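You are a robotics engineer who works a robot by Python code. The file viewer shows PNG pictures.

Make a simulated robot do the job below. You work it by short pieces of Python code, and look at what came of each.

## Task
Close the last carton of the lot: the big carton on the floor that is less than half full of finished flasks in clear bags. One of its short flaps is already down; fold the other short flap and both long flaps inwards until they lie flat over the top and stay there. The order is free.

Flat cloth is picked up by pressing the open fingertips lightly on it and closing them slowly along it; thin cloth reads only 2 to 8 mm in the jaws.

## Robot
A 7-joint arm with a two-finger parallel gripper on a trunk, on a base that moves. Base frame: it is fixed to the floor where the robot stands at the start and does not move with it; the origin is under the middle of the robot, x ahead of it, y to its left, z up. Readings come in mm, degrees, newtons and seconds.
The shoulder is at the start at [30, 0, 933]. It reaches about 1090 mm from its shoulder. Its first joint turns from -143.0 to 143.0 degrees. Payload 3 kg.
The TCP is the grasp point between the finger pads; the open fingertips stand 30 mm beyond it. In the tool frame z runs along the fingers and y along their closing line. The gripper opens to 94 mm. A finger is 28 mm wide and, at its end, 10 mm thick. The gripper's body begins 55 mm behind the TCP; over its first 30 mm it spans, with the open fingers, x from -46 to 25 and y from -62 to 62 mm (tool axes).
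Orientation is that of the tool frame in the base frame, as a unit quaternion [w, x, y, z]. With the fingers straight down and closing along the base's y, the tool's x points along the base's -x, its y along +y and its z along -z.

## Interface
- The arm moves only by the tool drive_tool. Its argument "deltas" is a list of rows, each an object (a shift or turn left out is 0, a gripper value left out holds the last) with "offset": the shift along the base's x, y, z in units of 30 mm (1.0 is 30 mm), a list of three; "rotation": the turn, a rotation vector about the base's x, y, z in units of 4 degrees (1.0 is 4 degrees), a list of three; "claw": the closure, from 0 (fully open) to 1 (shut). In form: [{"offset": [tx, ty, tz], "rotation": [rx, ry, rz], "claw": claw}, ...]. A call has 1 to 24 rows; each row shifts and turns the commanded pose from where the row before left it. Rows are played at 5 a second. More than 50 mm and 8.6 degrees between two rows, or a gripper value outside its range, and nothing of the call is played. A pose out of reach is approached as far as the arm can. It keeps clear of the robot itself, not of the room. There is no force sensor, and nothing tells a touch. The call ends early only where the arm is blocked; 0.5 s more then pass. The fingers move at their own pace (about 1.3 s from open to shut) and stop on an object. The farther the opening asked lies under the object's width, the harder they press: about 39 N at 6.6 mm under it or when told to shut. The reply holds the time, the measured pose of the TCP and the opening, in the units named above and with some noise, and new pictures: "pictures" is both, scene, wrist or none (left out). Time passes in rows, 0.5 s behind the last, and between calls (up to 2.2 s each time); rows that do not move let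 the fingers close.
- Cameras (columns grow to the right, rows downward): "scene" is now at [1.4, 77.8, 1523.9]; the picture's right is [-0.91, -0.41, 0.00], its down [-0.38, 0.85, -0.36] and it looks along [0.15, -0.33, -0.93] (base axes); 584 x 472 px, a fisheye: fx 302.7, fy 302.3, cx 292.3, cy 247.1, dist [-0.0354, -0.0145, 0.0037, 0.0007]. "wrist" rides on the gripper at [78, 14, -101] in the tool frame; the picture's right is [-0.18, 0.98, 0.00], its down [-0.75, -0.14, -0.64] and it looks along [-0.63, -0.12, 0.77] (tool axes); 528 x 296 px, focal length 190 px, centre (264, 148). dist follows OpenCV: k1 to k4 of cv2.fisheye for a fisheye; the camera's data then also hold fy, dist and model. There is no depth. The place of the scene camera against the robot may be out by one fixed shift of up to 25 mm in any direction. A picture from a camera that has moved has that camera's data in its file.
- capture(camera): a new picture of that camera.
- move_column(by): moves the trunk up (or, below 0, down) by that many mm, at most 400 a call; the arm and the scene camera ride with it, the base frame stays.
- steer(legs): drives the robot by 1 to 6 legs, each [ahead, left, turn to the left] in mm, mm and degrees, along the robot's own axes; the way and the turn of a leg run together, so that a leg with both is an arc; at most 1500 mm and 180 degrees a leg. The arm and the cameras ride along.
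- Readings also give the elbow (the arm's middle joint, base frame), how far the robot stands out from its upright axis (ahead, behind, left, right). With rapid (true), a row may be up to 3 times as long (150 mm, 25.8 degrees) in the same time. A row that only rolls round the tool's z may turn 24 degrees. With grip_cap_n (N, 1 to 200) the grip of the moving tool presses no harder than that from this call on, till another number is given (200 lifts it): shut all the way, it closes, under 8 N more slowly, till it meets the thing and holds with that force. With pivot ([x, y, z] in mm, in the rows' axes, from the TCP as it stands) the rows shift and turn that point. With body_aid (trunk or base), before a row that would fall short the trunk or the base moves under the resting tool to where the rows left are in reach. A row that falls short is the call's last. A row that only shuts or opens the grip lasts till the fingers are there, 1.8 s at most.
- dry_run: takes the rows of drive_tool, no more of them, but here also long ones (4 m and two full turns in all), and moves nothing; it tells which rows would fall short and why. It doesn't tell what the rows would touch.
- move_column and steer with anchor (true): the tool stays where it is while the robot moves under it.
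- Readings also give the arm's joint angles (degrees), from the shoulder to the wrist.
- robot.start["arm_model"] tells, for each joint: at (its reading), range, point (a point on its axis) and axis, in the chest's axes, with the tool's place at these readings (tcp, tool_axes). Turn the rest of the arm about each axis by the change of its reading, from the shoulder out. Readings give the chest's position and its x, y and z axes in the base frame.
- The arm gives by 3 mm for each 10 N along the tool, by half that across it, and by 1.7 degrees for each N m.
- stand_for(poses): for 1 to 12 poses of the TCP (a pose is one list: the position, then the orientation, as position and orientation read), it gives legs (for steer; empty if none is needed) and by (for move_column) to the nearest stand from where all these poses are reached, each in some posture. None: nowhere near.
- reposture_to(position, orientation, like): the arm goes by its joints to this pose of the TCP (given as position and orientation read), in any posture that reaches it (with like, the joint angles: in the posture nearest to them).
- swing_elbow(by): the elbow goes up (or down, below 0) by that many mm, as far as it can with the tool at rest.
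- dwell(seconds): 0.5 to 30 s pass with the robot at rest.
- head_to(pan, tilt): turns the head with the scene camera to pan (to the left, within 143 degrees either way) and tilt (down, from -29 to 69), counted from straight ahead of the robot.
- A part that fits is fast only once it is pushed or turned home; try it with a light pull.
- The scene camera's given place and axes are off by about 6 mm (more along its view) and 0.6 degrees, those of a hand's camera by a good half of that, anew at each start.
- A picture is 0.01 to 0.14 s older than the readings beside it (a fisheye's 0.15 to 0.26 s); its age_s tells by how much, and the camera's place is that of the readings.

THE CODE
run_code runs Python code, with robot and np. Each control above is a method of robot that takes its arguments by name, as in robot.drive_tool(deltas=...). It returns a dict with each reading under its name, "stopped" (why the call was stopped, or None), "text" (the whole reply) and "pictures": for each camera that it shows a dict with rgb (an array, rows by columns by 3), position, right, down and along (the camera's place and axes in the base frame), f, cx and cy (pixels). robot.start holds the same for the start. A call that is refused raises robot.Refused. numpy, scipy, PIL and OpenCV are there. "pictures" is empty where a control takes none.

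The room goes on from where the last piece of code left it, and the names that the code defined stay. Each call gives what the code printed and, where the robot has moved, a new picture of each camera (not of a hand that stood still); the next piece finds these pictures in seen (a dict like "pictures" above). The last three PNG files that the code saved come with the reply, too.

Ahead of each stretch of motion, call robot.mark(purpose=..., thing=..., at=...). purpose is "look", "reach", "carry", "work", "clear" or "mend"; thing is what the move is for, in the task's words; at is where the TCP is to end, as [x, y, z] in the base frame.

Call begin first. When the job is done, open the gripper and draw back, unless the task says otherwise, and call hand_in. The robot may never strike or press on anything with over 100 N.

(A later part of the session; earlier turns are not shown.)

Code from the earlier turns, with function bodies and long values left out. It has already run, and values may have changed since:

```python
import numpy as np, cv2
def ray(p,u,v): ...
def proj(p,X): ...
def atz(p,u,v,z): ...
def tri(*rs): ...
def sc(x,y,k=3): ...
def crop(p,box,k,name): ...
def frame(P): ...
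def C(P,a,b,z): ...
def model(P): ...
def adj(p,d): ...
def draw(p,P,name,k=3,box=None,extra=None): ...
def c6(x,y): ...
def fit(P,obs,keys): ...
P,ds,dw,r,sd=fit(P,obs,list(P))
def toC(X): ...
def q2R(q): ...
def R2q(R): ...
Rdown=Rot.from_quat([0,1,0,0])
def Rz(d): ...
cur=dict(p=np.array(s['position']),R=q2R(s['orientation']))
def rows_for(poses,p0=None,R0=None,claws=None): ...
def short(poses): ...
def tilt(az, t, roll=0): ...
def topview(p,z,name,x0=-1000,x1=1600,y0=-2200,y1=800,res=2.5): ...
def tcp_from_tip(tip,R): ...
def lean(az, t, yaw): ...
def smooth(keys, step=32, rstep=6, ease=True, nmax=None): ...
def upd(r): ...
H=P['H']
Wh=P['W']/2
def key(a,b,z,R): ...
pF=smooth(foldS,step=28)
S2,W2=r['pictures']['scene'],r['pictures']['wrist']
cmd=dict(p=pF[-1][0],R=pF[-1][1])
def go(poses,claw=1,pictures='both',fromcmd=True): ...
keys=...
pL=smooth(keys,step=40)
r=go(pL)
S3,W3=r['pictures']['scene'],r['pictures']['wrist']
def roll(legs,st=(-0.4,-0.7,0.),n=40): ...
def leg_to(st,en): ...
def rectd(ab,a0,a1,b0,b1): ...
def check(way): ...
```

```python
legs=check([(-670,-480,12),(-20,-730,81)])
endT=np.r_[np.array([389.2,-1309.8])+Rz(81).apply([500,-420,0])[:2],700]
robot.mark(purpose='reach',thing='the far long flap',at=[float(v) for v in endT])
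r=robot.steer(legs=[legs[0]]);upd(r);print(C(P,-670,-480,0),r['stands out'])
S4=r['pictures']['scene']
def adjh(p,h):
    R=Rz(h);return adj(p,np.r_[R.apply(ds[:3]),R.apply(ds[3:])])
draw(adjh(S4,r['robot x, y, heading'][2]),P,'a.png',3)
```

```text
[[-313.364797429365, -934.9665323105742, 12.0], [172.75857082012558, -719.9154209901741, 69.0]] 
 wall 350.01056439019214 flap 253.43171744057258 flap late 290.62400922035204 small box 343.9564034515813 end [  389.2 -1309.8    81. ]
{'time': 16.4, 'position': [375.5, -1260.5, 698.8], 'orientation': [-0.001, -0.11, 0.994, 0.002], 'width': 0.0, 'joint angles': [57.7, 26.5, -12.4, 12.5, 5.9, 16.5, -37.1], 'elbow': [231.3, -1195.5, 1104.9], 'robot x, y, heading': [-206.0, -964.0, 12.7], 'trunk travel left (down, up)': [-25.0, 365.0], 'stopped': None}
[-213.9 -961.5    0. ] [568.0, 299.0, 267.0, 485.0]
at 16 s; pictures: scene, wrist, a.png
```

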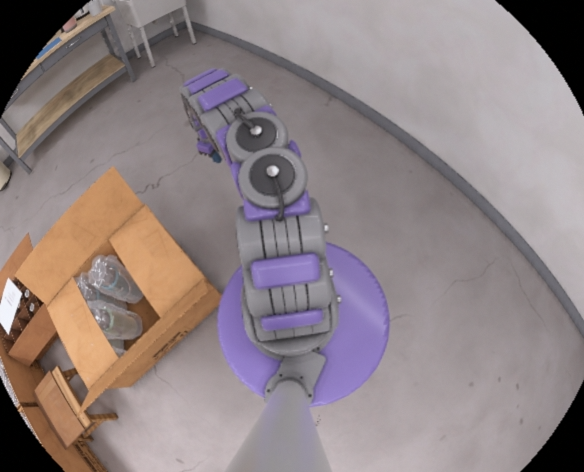

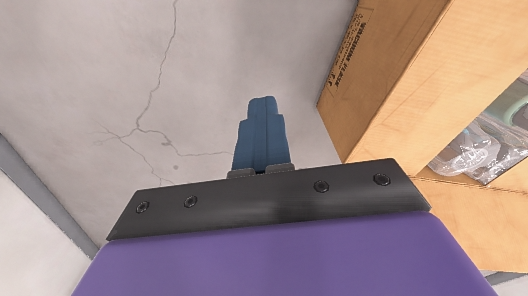

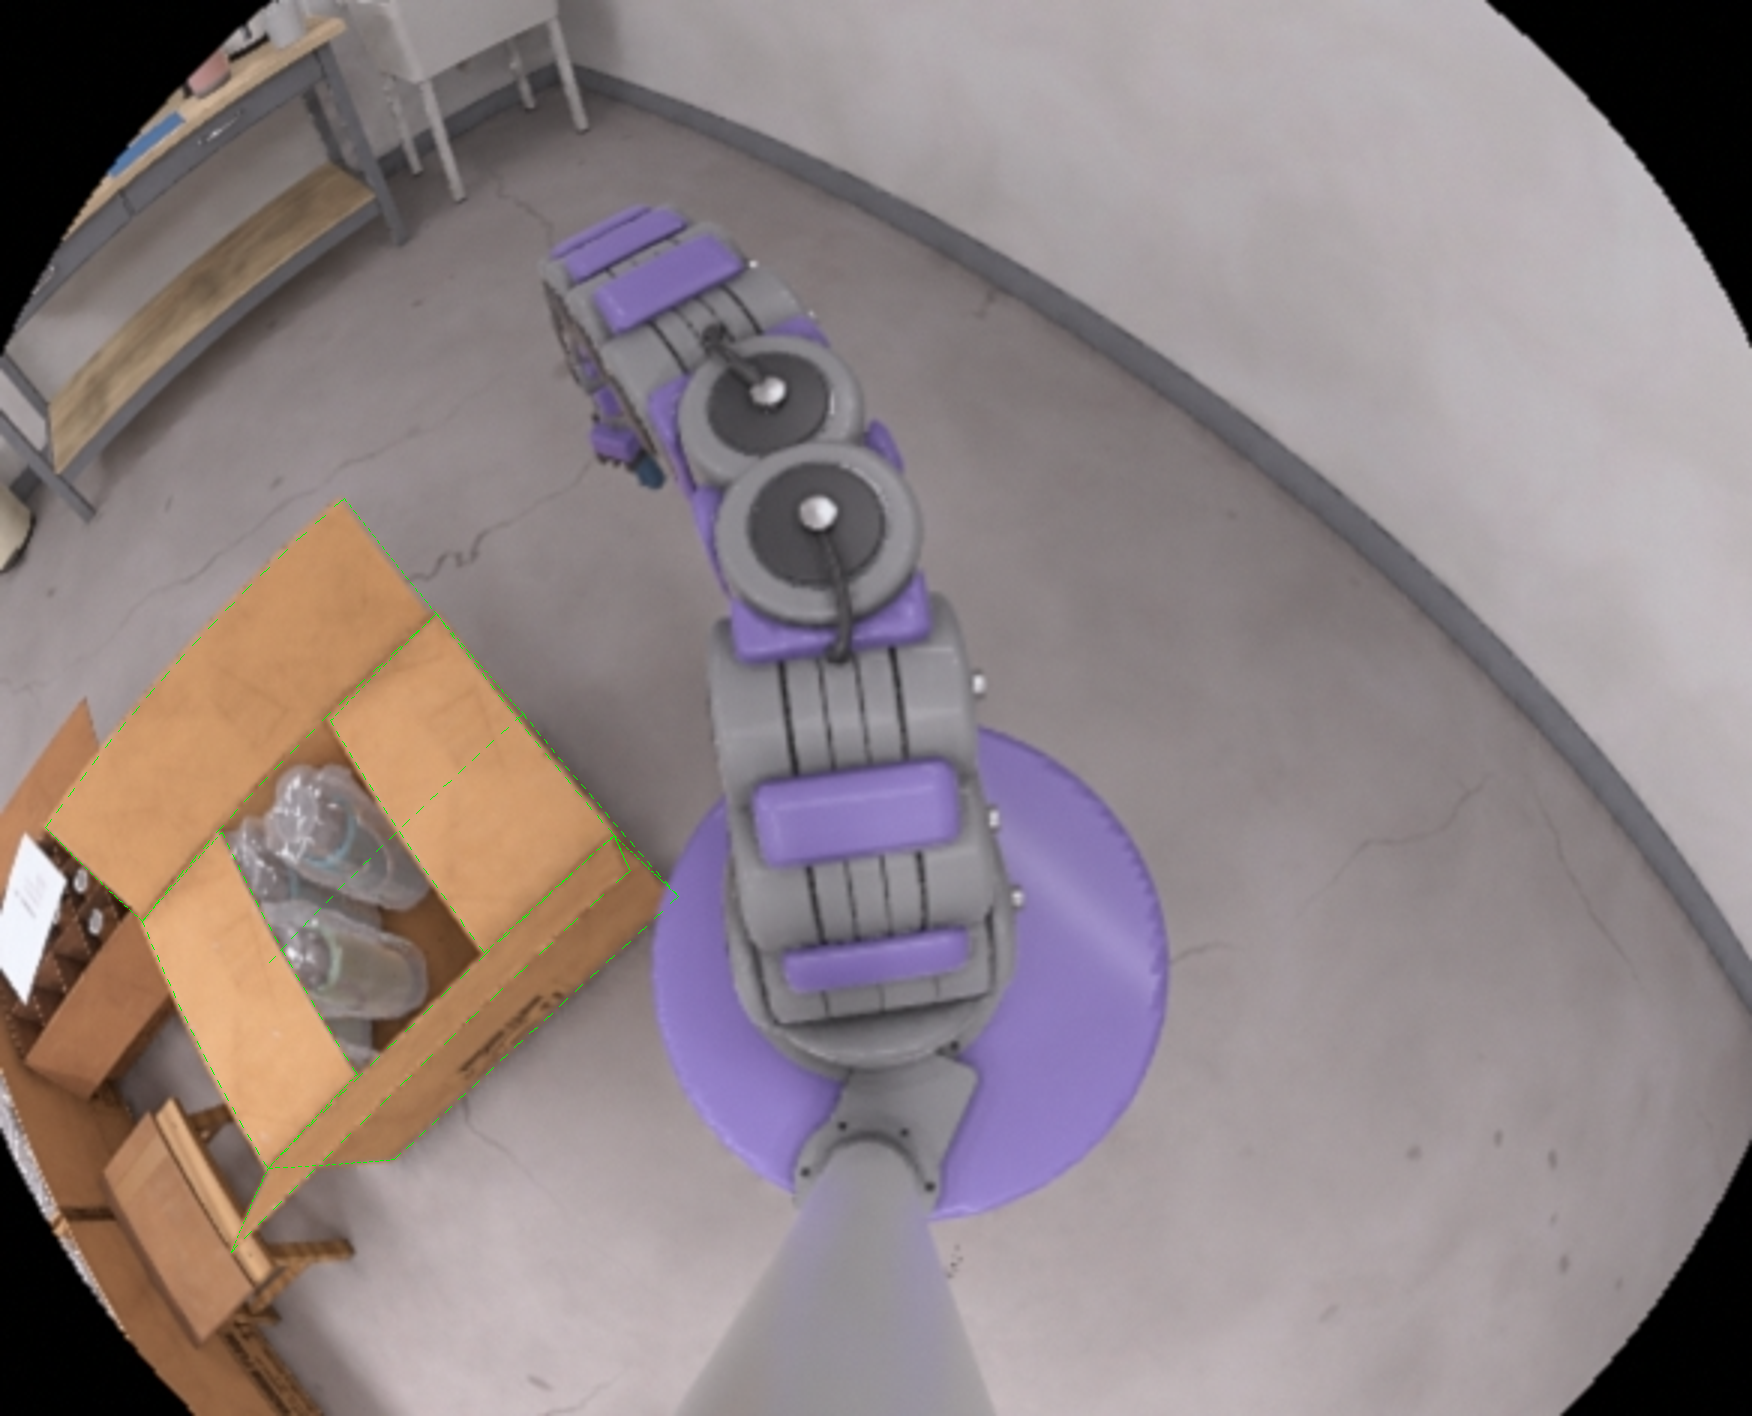

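```python
st=np.array(r['robot x, y, heading']);en=np.r_[C(P,-15,-730,0)[:2],81]
leg=leg_to(st,en);tr=roll([leg],st);ab=np.array([toC([x,y,0])[:2] for x,y,h in tr])
print(leg,rectd(ab,-242,242,-380,380).min(),rectd(ab,-372,372,-380,380).min())
r=robot.steer(legs=[leg]);upd(r);print(en,r['stands out'],toC(np.r_[r['robot x, y, heading'][:2],0]),toC(cur['p']))
S5=r['pictures']['scene'];W5=robot.capture(camera='wrist')['pictures']['wrist']
hd=r['robot x, y, heading'][2]
draw(adjh(S5,hd),P,'a.png',3);draw(W5,P,'b.png')
```

```text
[167.2780418762804, -716.5231197978095, 68.3] 350.0092074590208 285.3768356574651
{'time': 20.9, 'position': [894.5, -876.5, 699.5], 'orientation': [-0.002, -0.653, 0.757, 0.0], 'width': 0.0, 'joint angles': [57.8, 26.6, -12.3, 12.4, 5.8, 16.6, -37.2], 'elbow': [779.6, -987.2, 1104.4], 'robot x, y, heading': [406.4, -1311.8, 81.8], 'trunk travel left (down, up)': [-25.0, 365.0], 'stopped': None}
[  394.1 -1310.6    81. ] [568.0, 299.0, 269.0, 486.0] [  -2.7 -729.3    0. ] [ 411.6 -223.2  699.5]
at 21 s; pictures: scene, wrist, a.png, b.png
```

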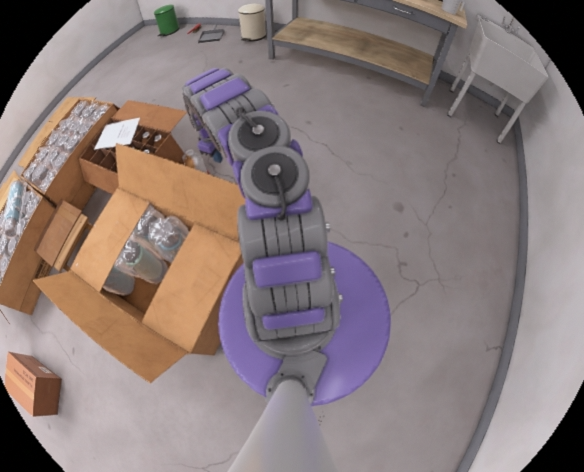

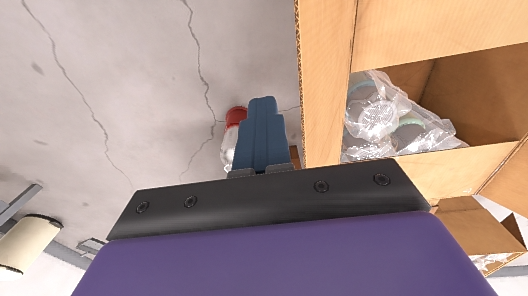

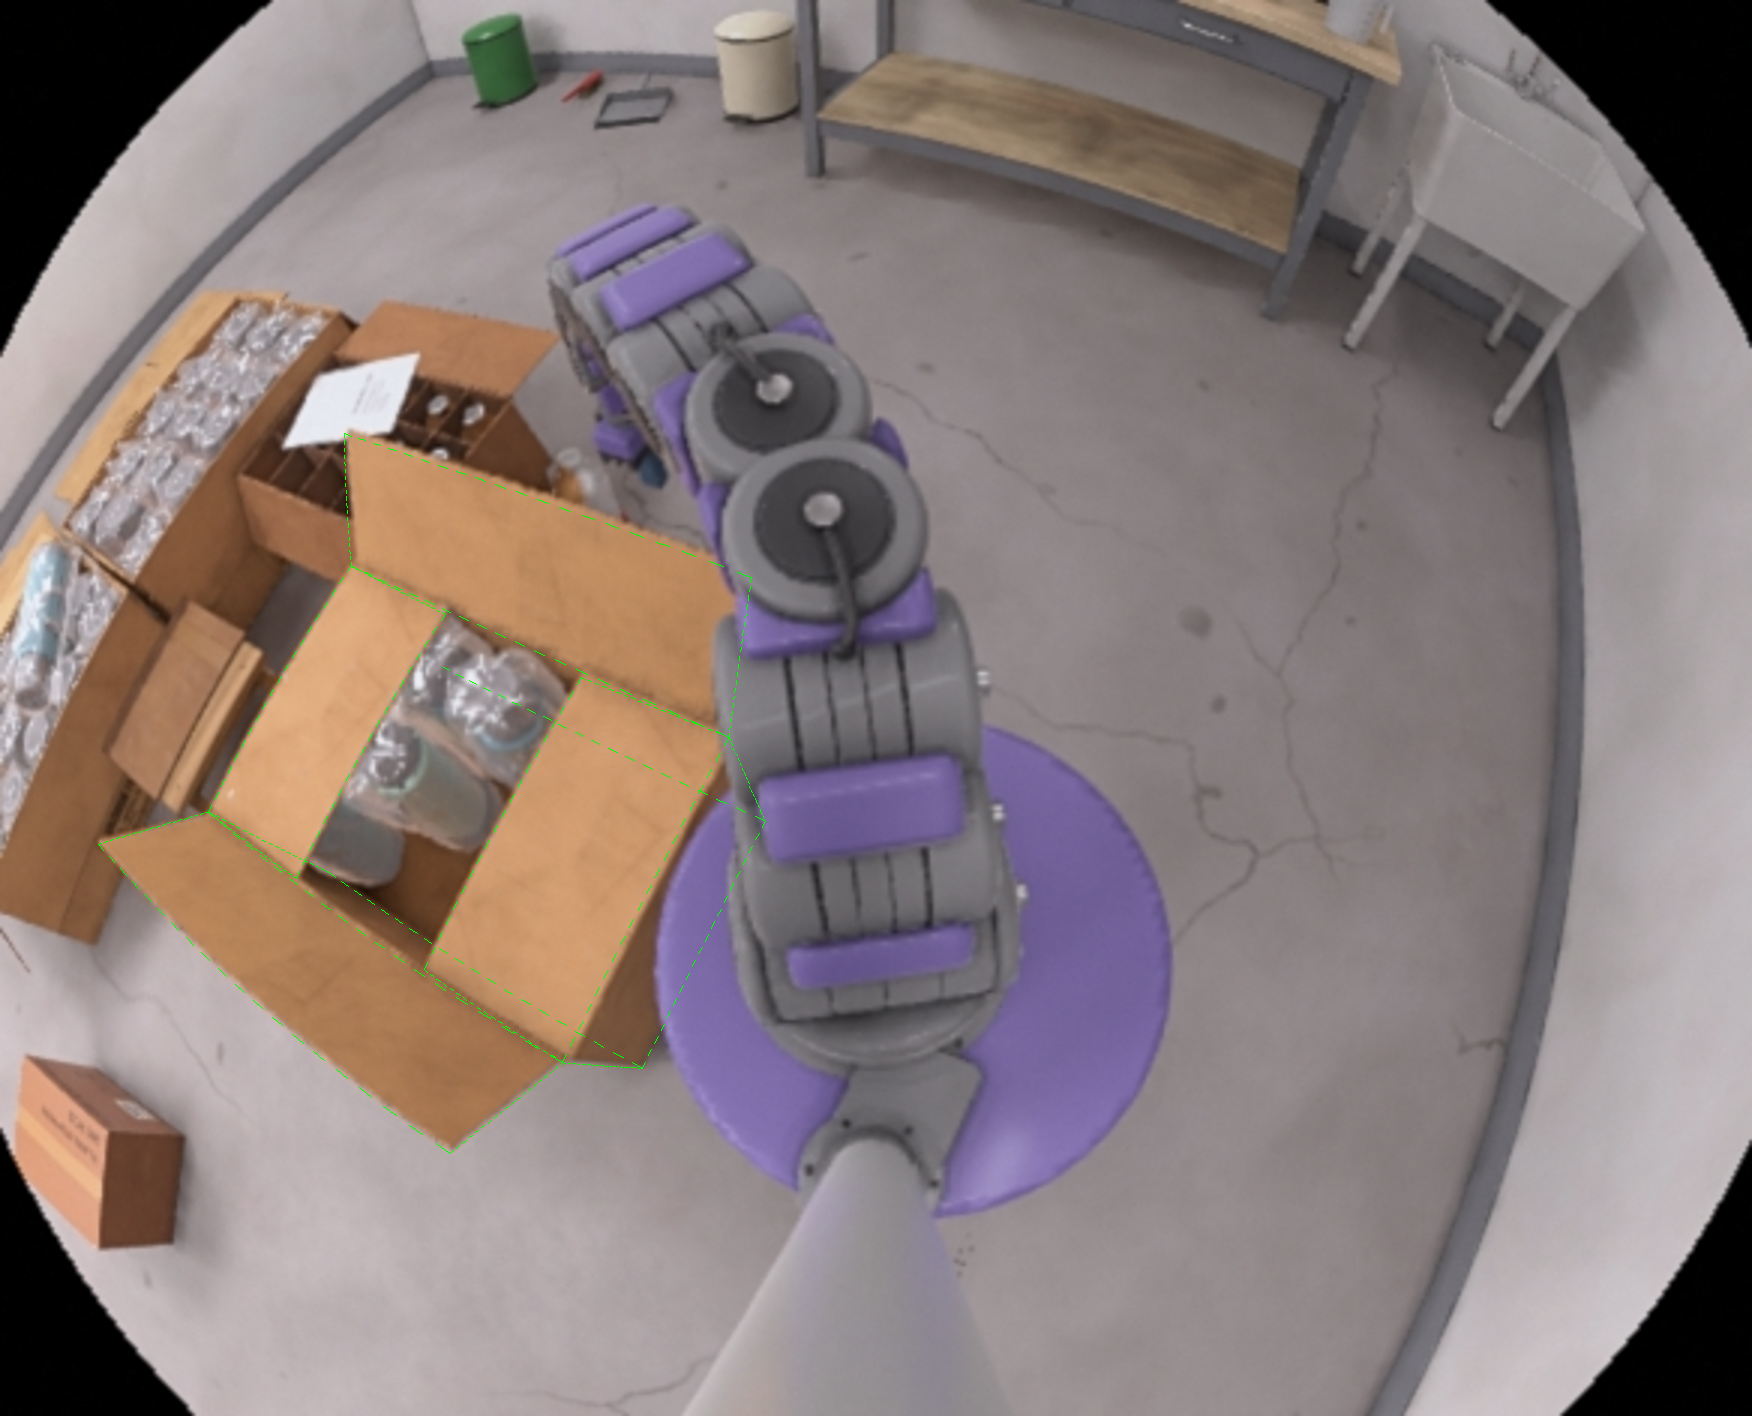

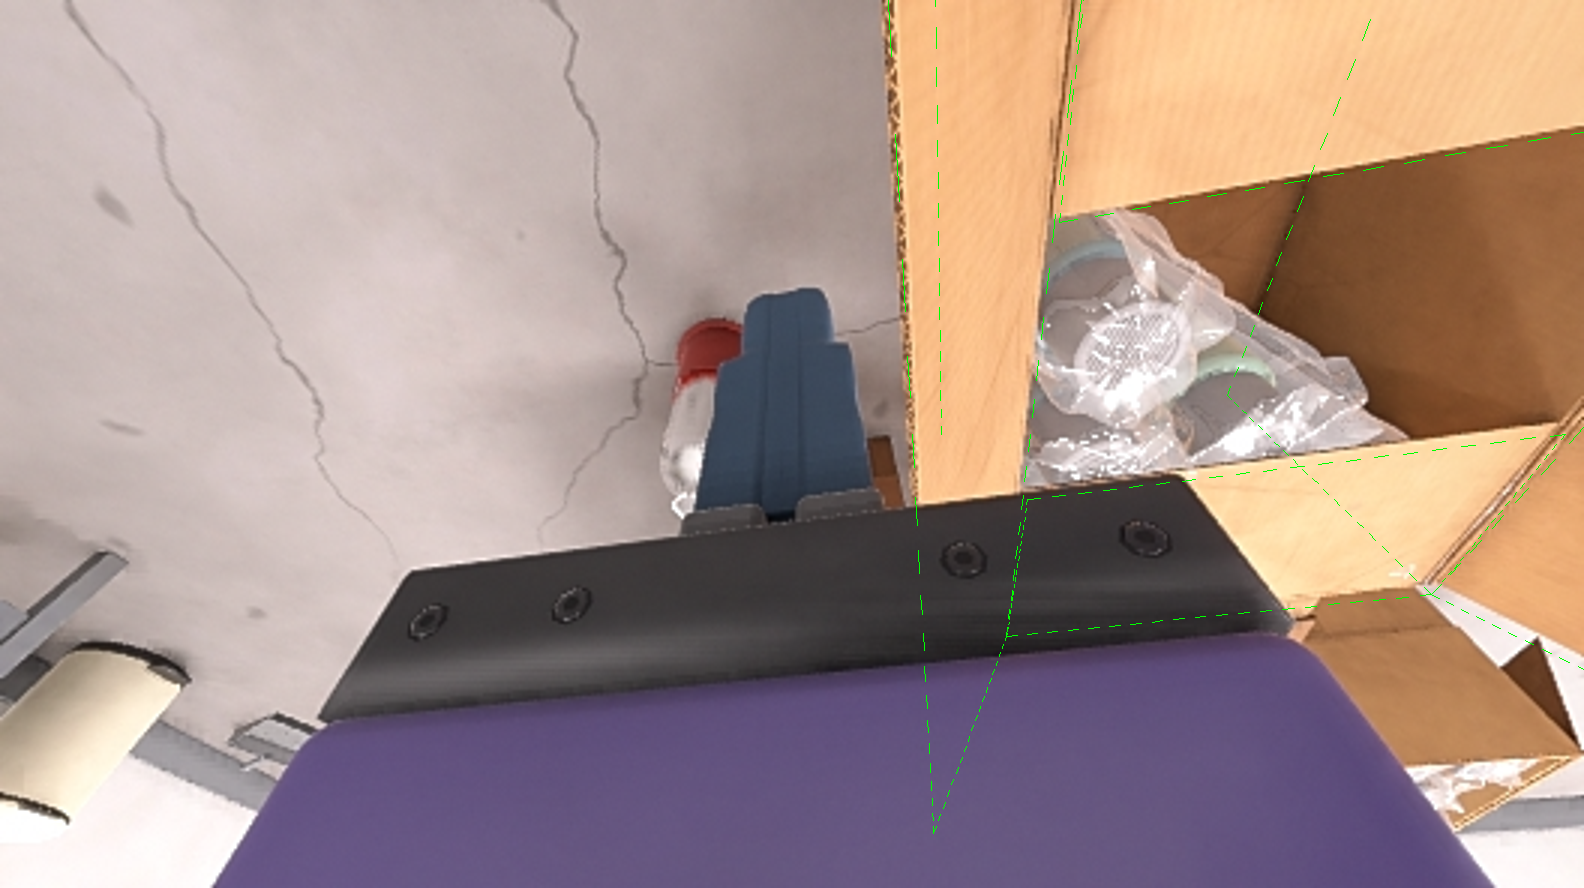

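```python
cmd.update(p=cur['p'].copy(),R=cur['R'])
def longfold(sg,b0,b1,zend=406):
    R0=lean(81,0,81)
    start=key(sg*410,b0,578,R0)
    ks=[start,key(sg*(Wh+91),b0,592,R0)]
    for th,t,f in((90,0,.1),(70,3,.3),(50,7,.5),(30,12,.75),(15,16,.9),(5,18,1)):
        a=np.radians(th);off=10*np.sin(a)+7
        ks.append(key(sg*(Wh-200*np.cos(a)+off*np.sin(a)),b0+(b1-b0)*f,H+200*np.sin(a)+off*np.cos(a),lean(81,t,81)))
    ks.append(key(sg*(Wh-200),b1,zend,lean(81,18,81)))
    return ks
kF=longfold(1,-180,-140)
pRF=smooth([(cmd['p'],cmd['R']),key(412,-195,630,lean(81,0,81)),kF[0]],step=30)
pFF=smooth(kF,step=28)
print(len(pRF),len(pFF),short(pRF+pFF[:24-len(pRF)]),short(pFF))
kN=longfold(-1,-180,-140);print(short(smooth(kN,step=28)))
```

```text
6 20 every row is in reach every row is in reach
every row is in reach
at 21 s; pictures: scene, wrist
```

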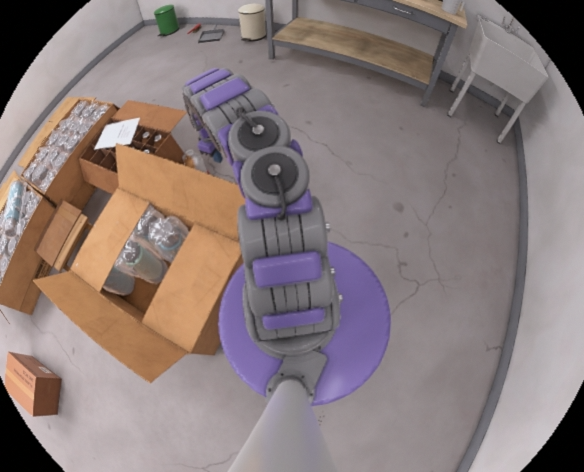

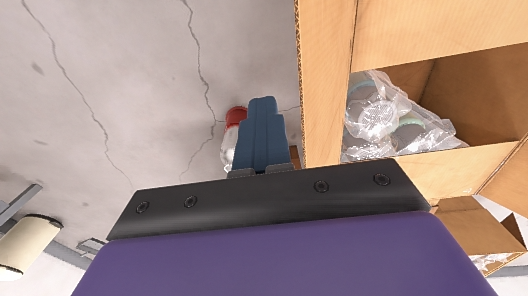

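```python
robot.mark(purpose='reach',thing='the far long flap',at=[float(v) for v in pRF[-1][0]])
r=go(pRF,pictures='none')
assert r['stopped'] is None and np.linalg.norm(cur['p']-cmd['p'])<8
robot.mark(purpose='work',thing='the far long flap',at=[float(v) for v in pFF[-1][0]])
r=go(pFF)
S6,W6=r['pictures']['scene'],r['pictures']['wrist'];P['aF']=0
draw(adjh(S6,hd),P,'a.png',5,(0,120,300,400));draw(W6,P,'b.png')
```

```text
{'time': 22.6, 'position': [900.1, -834.2, 607.5], 'orientation': [0.0, -0.65, 0.76, 0.0], 'width': 0.0, 'joint angles': [53.5, 33.5, -9.7, 5.6, -4.2, 19.2, -31.6], 'elbow': [782.5, -965.7, 991.7], 'robot x, y, heading': [406.3, -1311.8, 81.8], 'trunk travel left (down, up)': [-25.0, 365.0], 'stopped': None}
aim [ 899.6 -833.6  608. ] off [ 0.5 -0.6 -0.5]
{'time': 27.7, 'position': [541.9, -745.9, 433.0], 'orientation': [0.119, -0.643, 0.75, 0.102], 'width': 0.0, 'joint angles': [10.2, 36.8, -2.5, 14.5, 0.4, -2.2, -5.8], 'elbow': [526.6, -869.6, 880.4], 'robot x, y, heading': [406.3, -1311.8, 81.8], 'trunk travel left (down, up)': [-25.0, 365.0], 'stopped': None}
aim [ 540.8 -745.8  434.5] off [ 1.1 -0.1 -1.5]
at 28 s; pictures: scene, wrist, a.png, b.png
```

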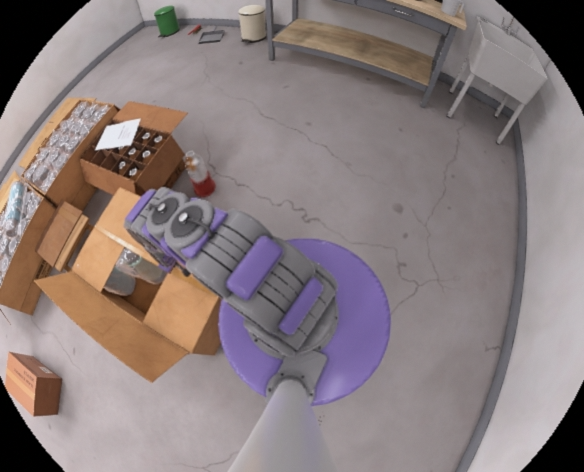

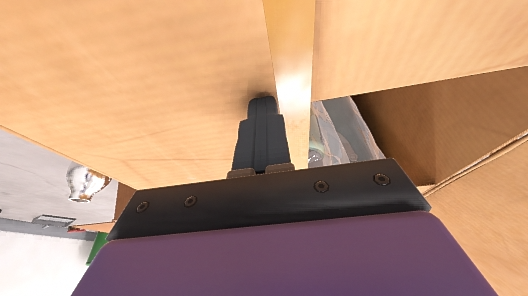

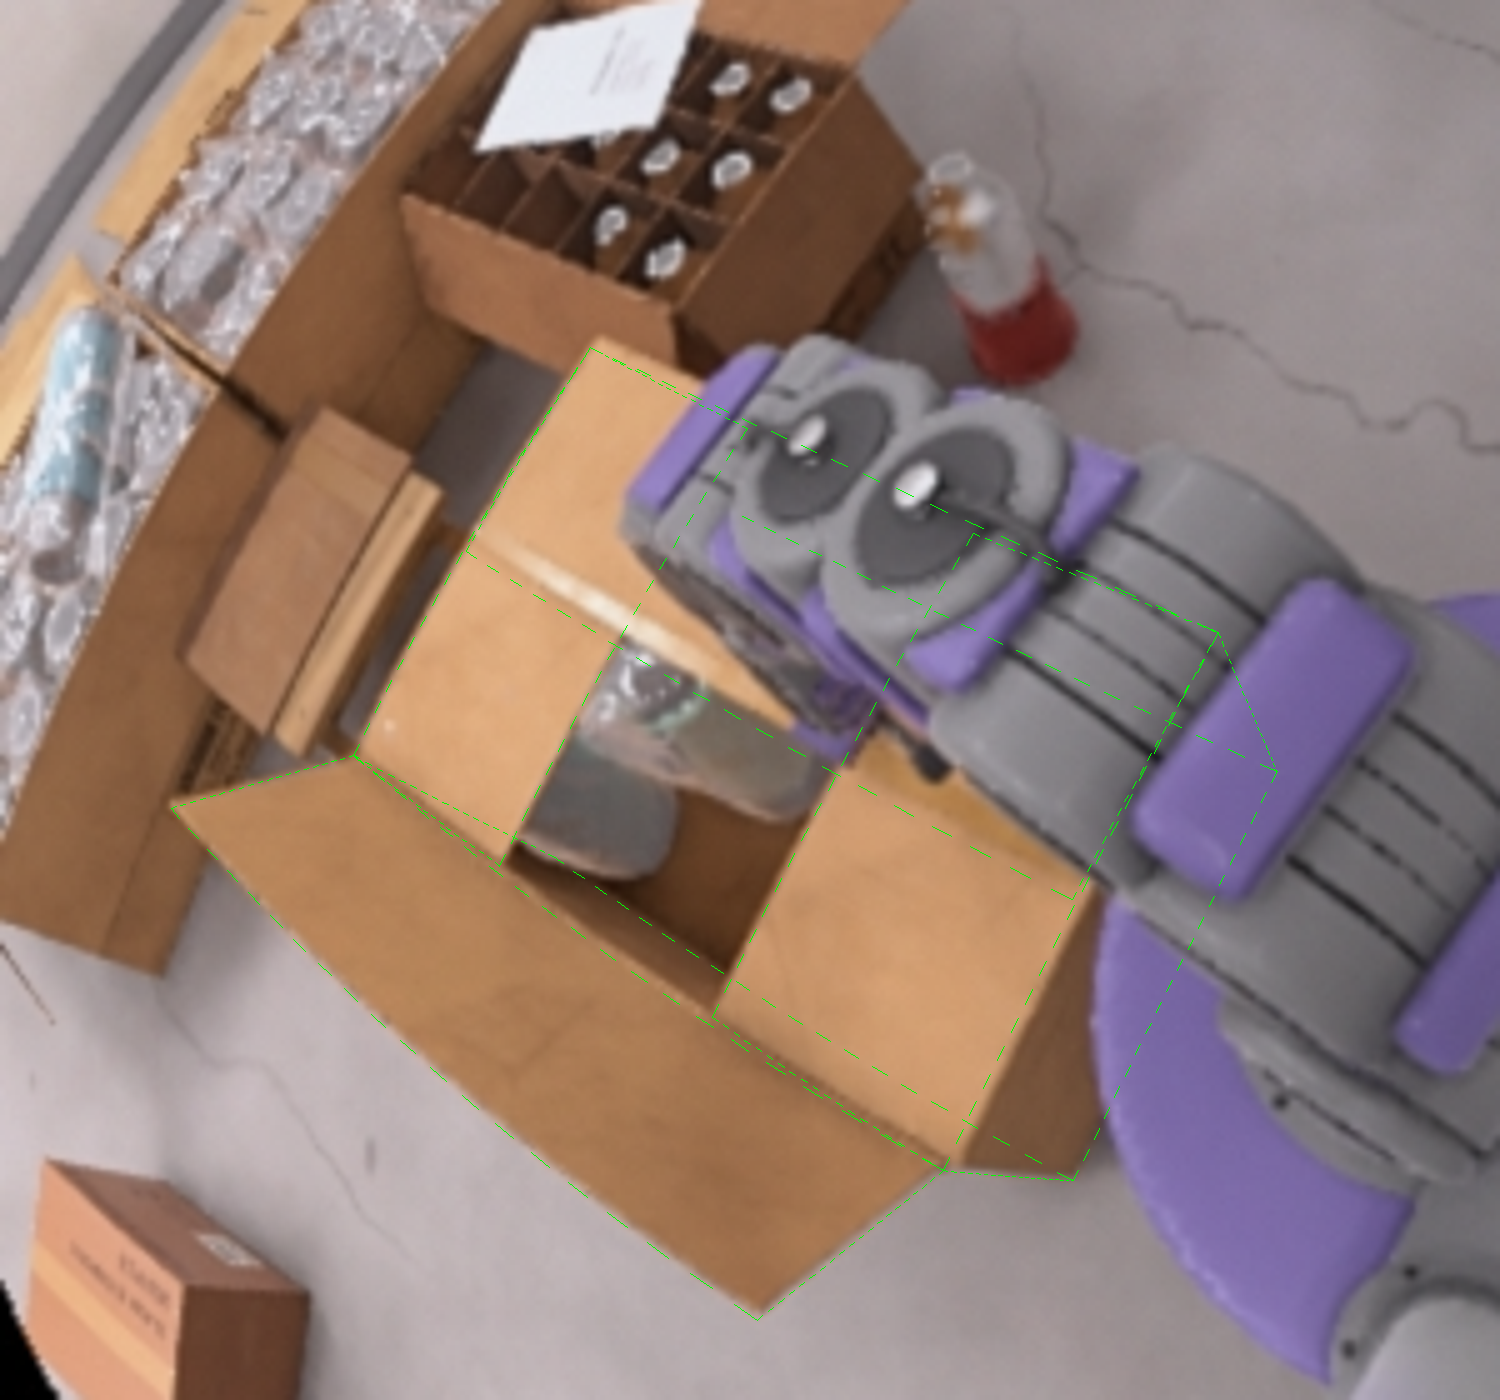

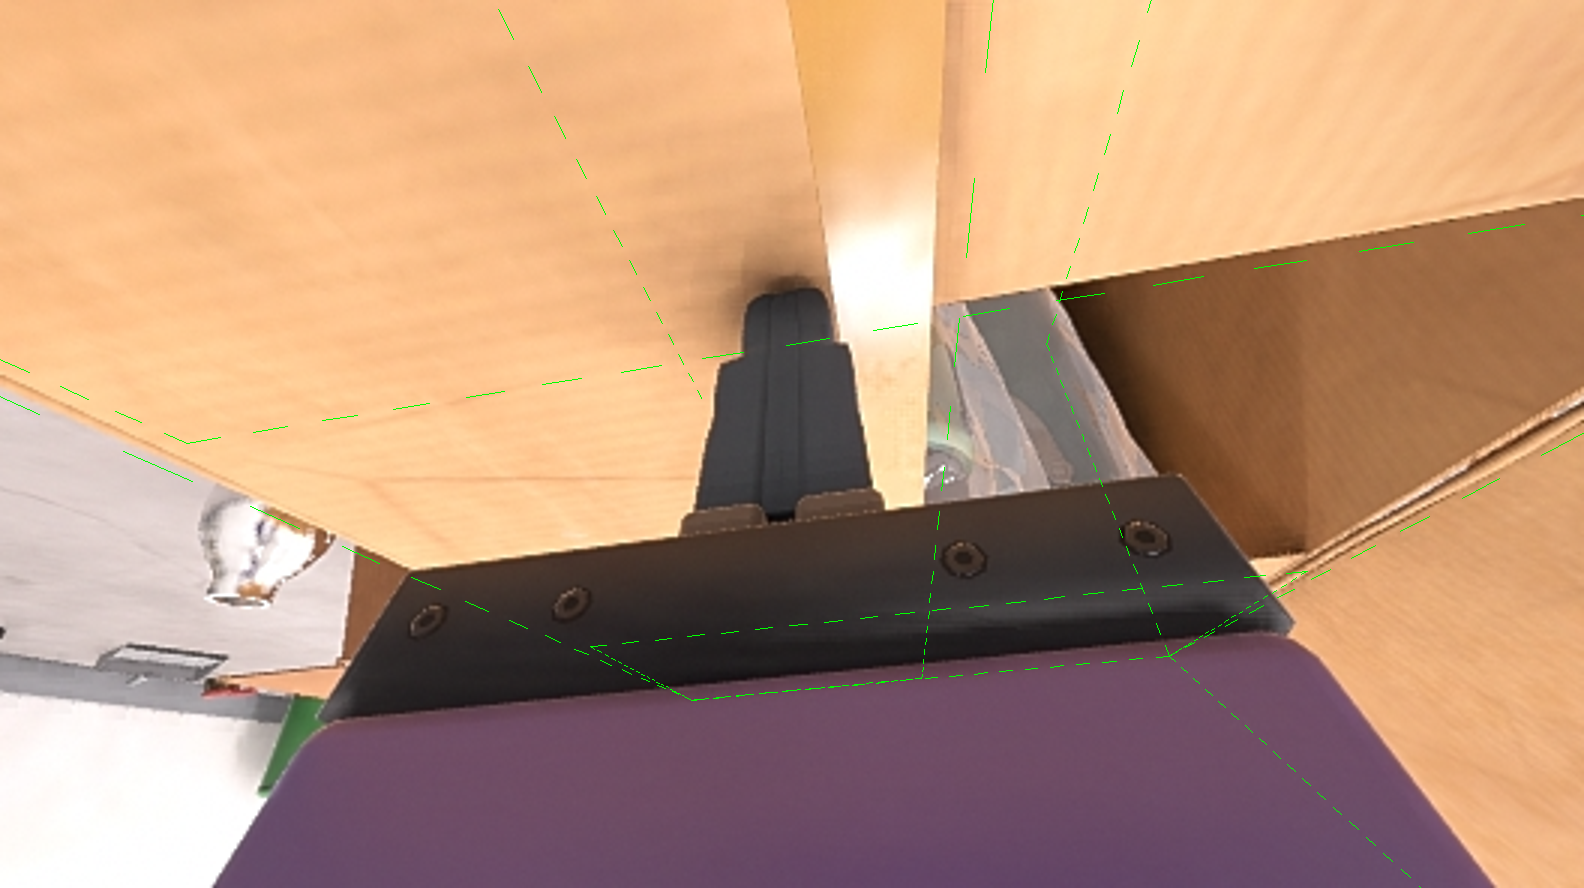

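```python
R81=lean(81,0,81)
k1=[(cmd['p'],cmd['R']),key(36,-143,470,lean(81,14,81))]
k2=[key(-60,-155,575,lean(81,7,81)),key(-230,-170,645,lean(81,1,81)),key(-350,-178,655,R81),key(-402,-180,640,R81),key(-411,-180,610,R81),kN[0]]
pN=smooth(k1+k2,step=40);print(len(pN),short(pN))
for p,R in pN: print(toC(p+R.apply([0,0,30])),end=' ')
robot.mark(purpose='reach',thing='the near long flap',at=[float(v) for v in pN[-1][0]])
r=go(pN)
S7,W7=r['pictures']['scene'],r['pictures']['wrist']
draw(adjh(S7,hd),P,'a.png',5,(0,120,300,400));draw(W7,P,'b.png')
```

```text
18 every row is in reach
[  41.  -140.9  430.1] [  36.5 -142.8  466.8] [  23.9 -145.2  499.2] [  -1.7 -148.4  529.7] [ -33.5 -152.   556.5] [ -64.7 -155.5  578.1] [ -96.7 -158.6  597.1] [-131.5 -161.7  614.6] [-168.1 -164.8  629.5] [-205.4 -167.9  640.4] [-242.4 -170.9  646.6] [-280.3 -173.6  651.1] [-318.8 -176.1  654.1] [-356.9 -178.3  654.7] [-396.6 -179.9  644. ] [-410.9 -180.   612.4] [-410.7 -180.   589.6] [-410. -180.  578.] {'time': 32.5, 'position': [89.4, -705.8, 606.8], 'orientation': [0.001, -0.649, 0.761, 0.001], 'width': 0.0, 'joint angles': [-29.4, 33.9, -5.4, 5.9, -2.8, 18.1, 42.2], 'elbow': [184.5, -851.9, 998.3], 'robot x, y, heading': [406.4, -1311.8, 81.8], 'trunk travel left (down, up)': [-27.0, 363.0], 'stopped': None}
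aim [  89.7 -705.7  608. ] off [-0.3 -0.1 -1.2]
at 33 s; pictures: scene, wrist, a.png, b.png
```

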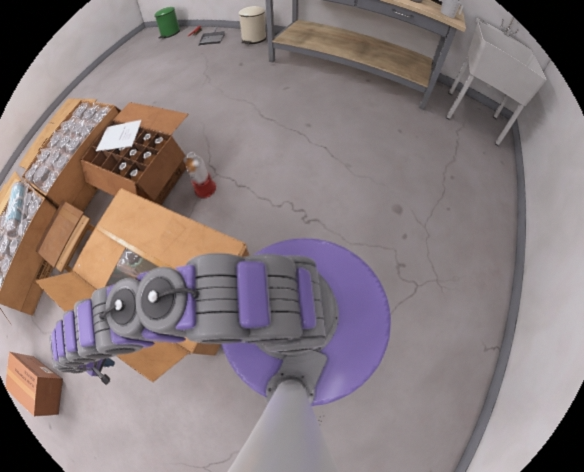

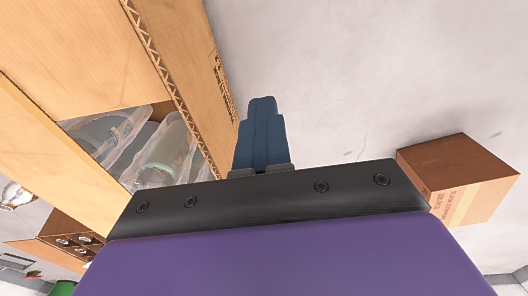

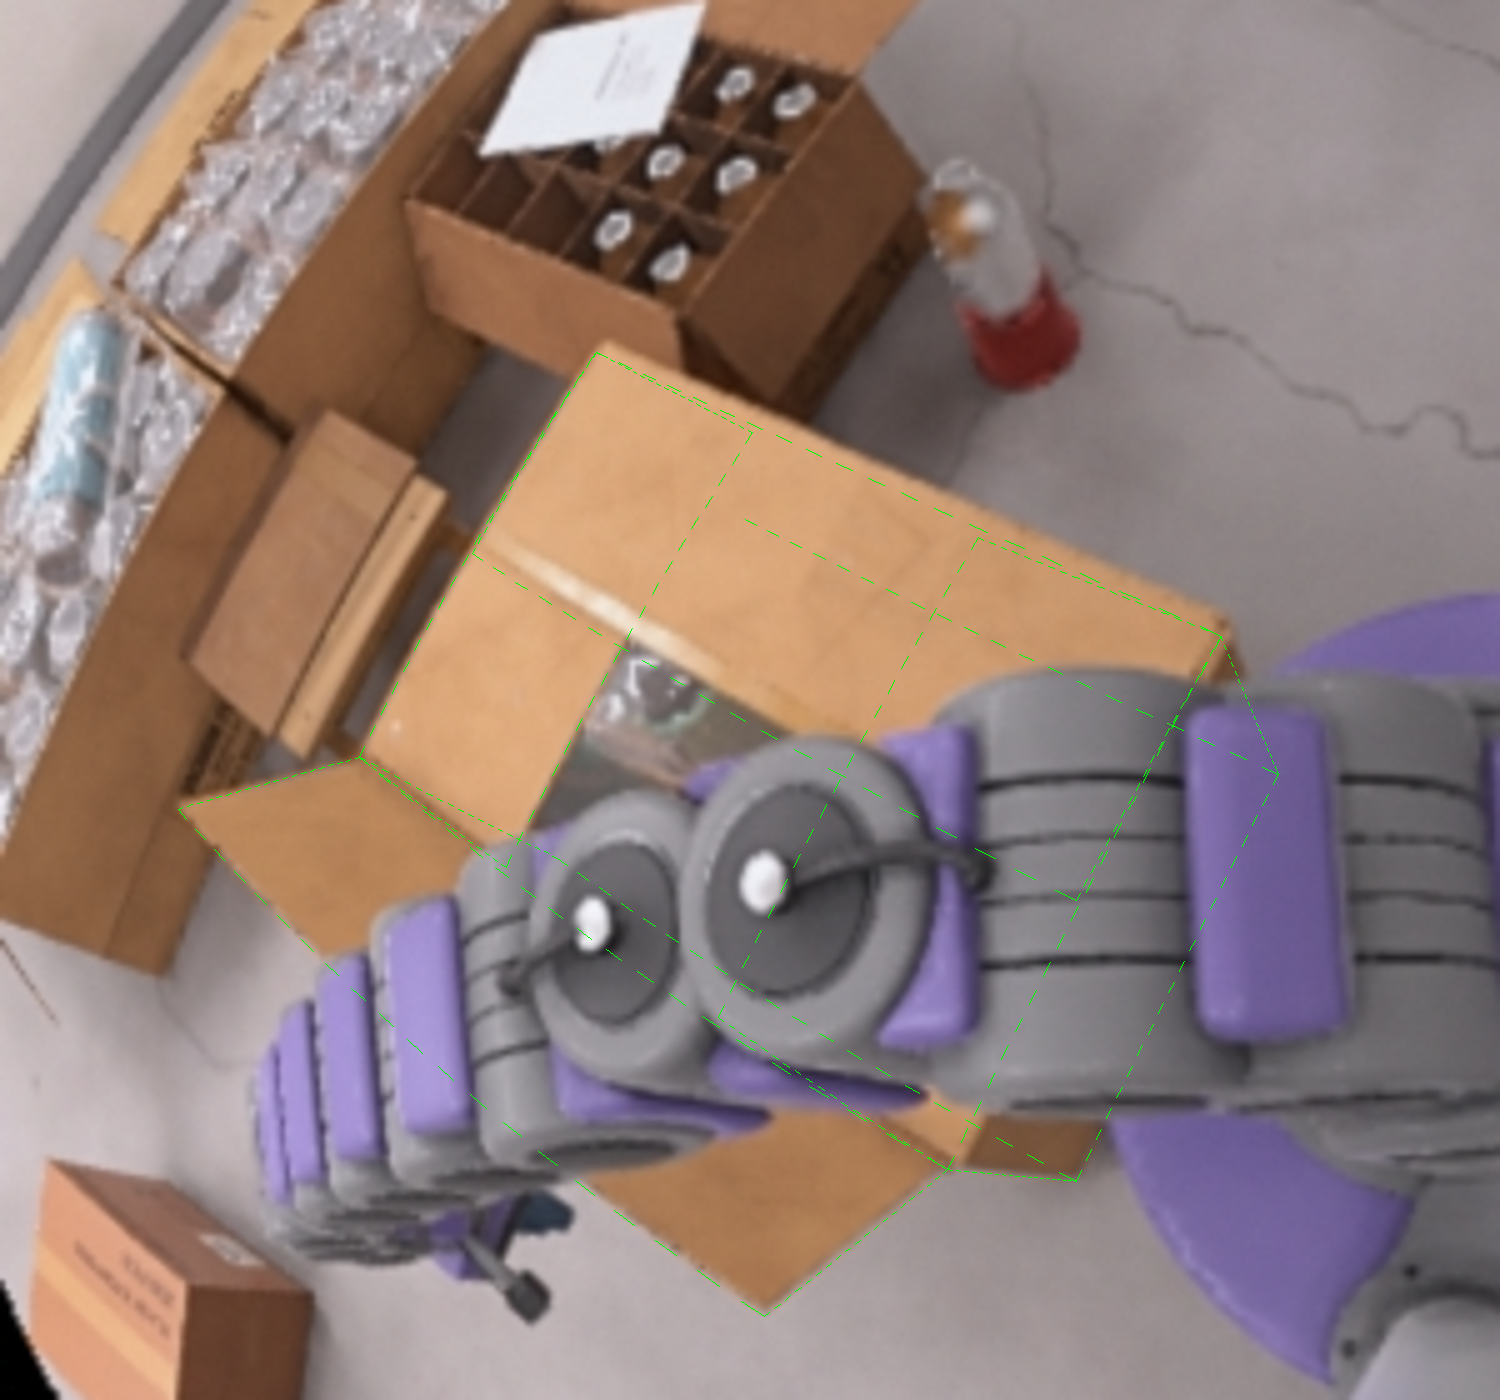

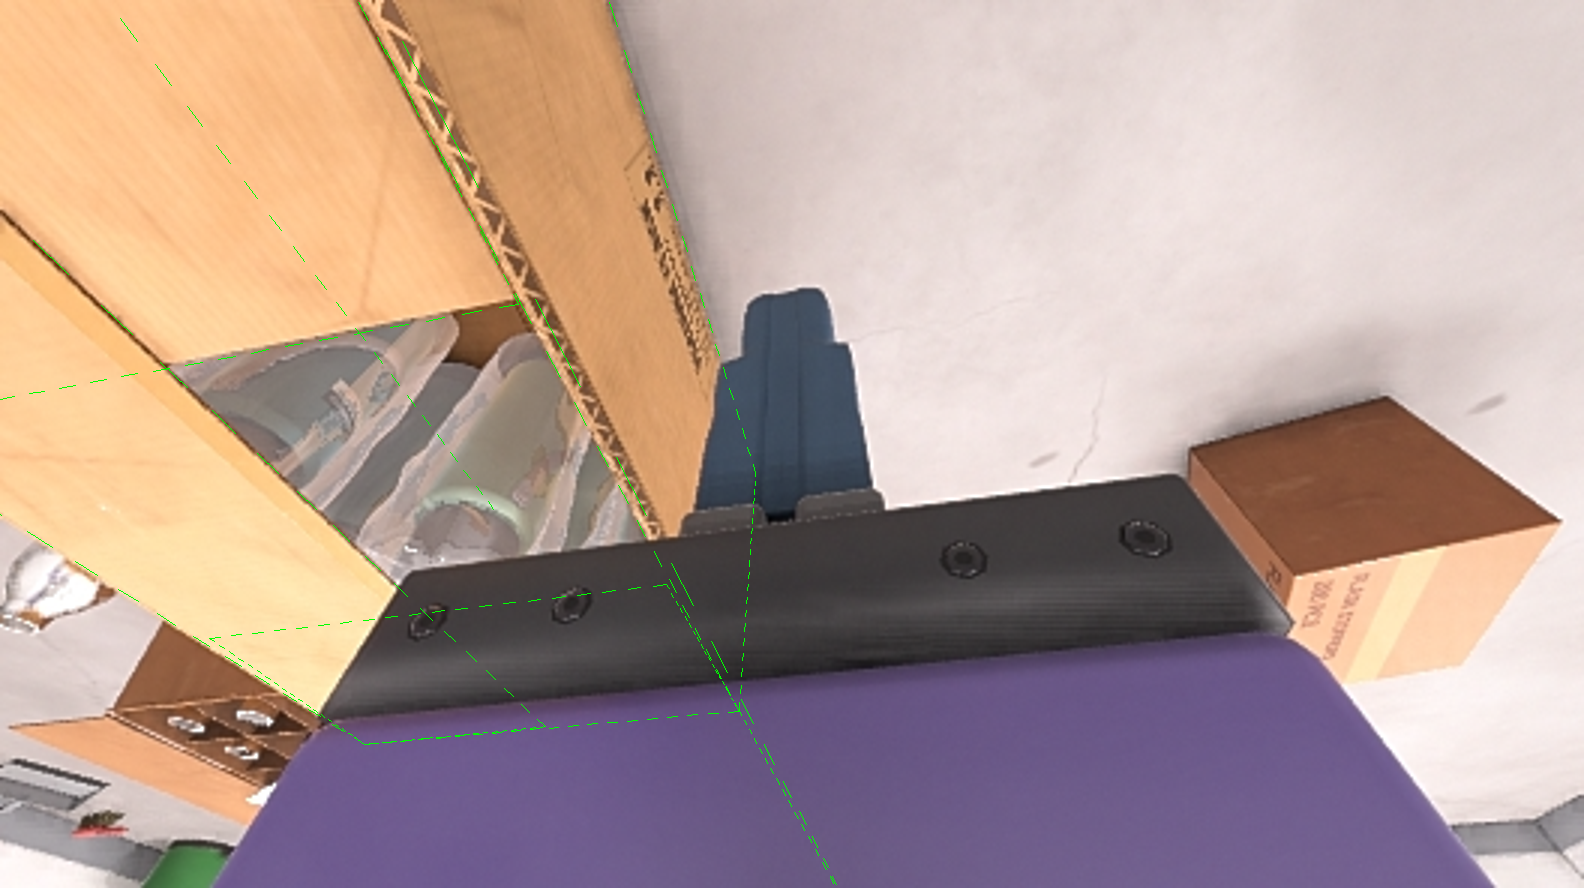

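```python
kN=longfold(-1,-180,-146,zend=407);pFN=smooth(kN,step=28)
t=short(pFN);print(t);assert 'every row' in t
robot.mark(purpose='work',thing='the near long flap',at=[float(v) for v in pFN[-1][0]])
r=go(pFN)
S8,W8=r['pictures']['scene'],r['pictures']['wrist'];P['aN']=0
draw(adjh(S8,hd),P,'a.png',5,(0,120,300,400));draw(W8,P,'b.png')
```

```text
every row is in reach
{'time': 37.0, 'position': [456.8, -738.6, 435.3], 'orientation': [0.119, -0.641, 0.752, 0.101], 'width': 0.0, 'joint angles': [-20.4, 37.7, 9.6, 13.9, -46.3, -2.7, 51.7], 'elbow': [414.7, -861.7, 878.1], 'robot x, y, heading': [406.3, -1311.8, 81.8], 'trunk travel left (down, up)': [-37.0, 353.0], 'stopped': None}
aim [ 457.1 -738.7  435.5] off [-0.3  0.1 -0.2]
at 37 s; pictures: scene, wrist, a.png, b.png
```

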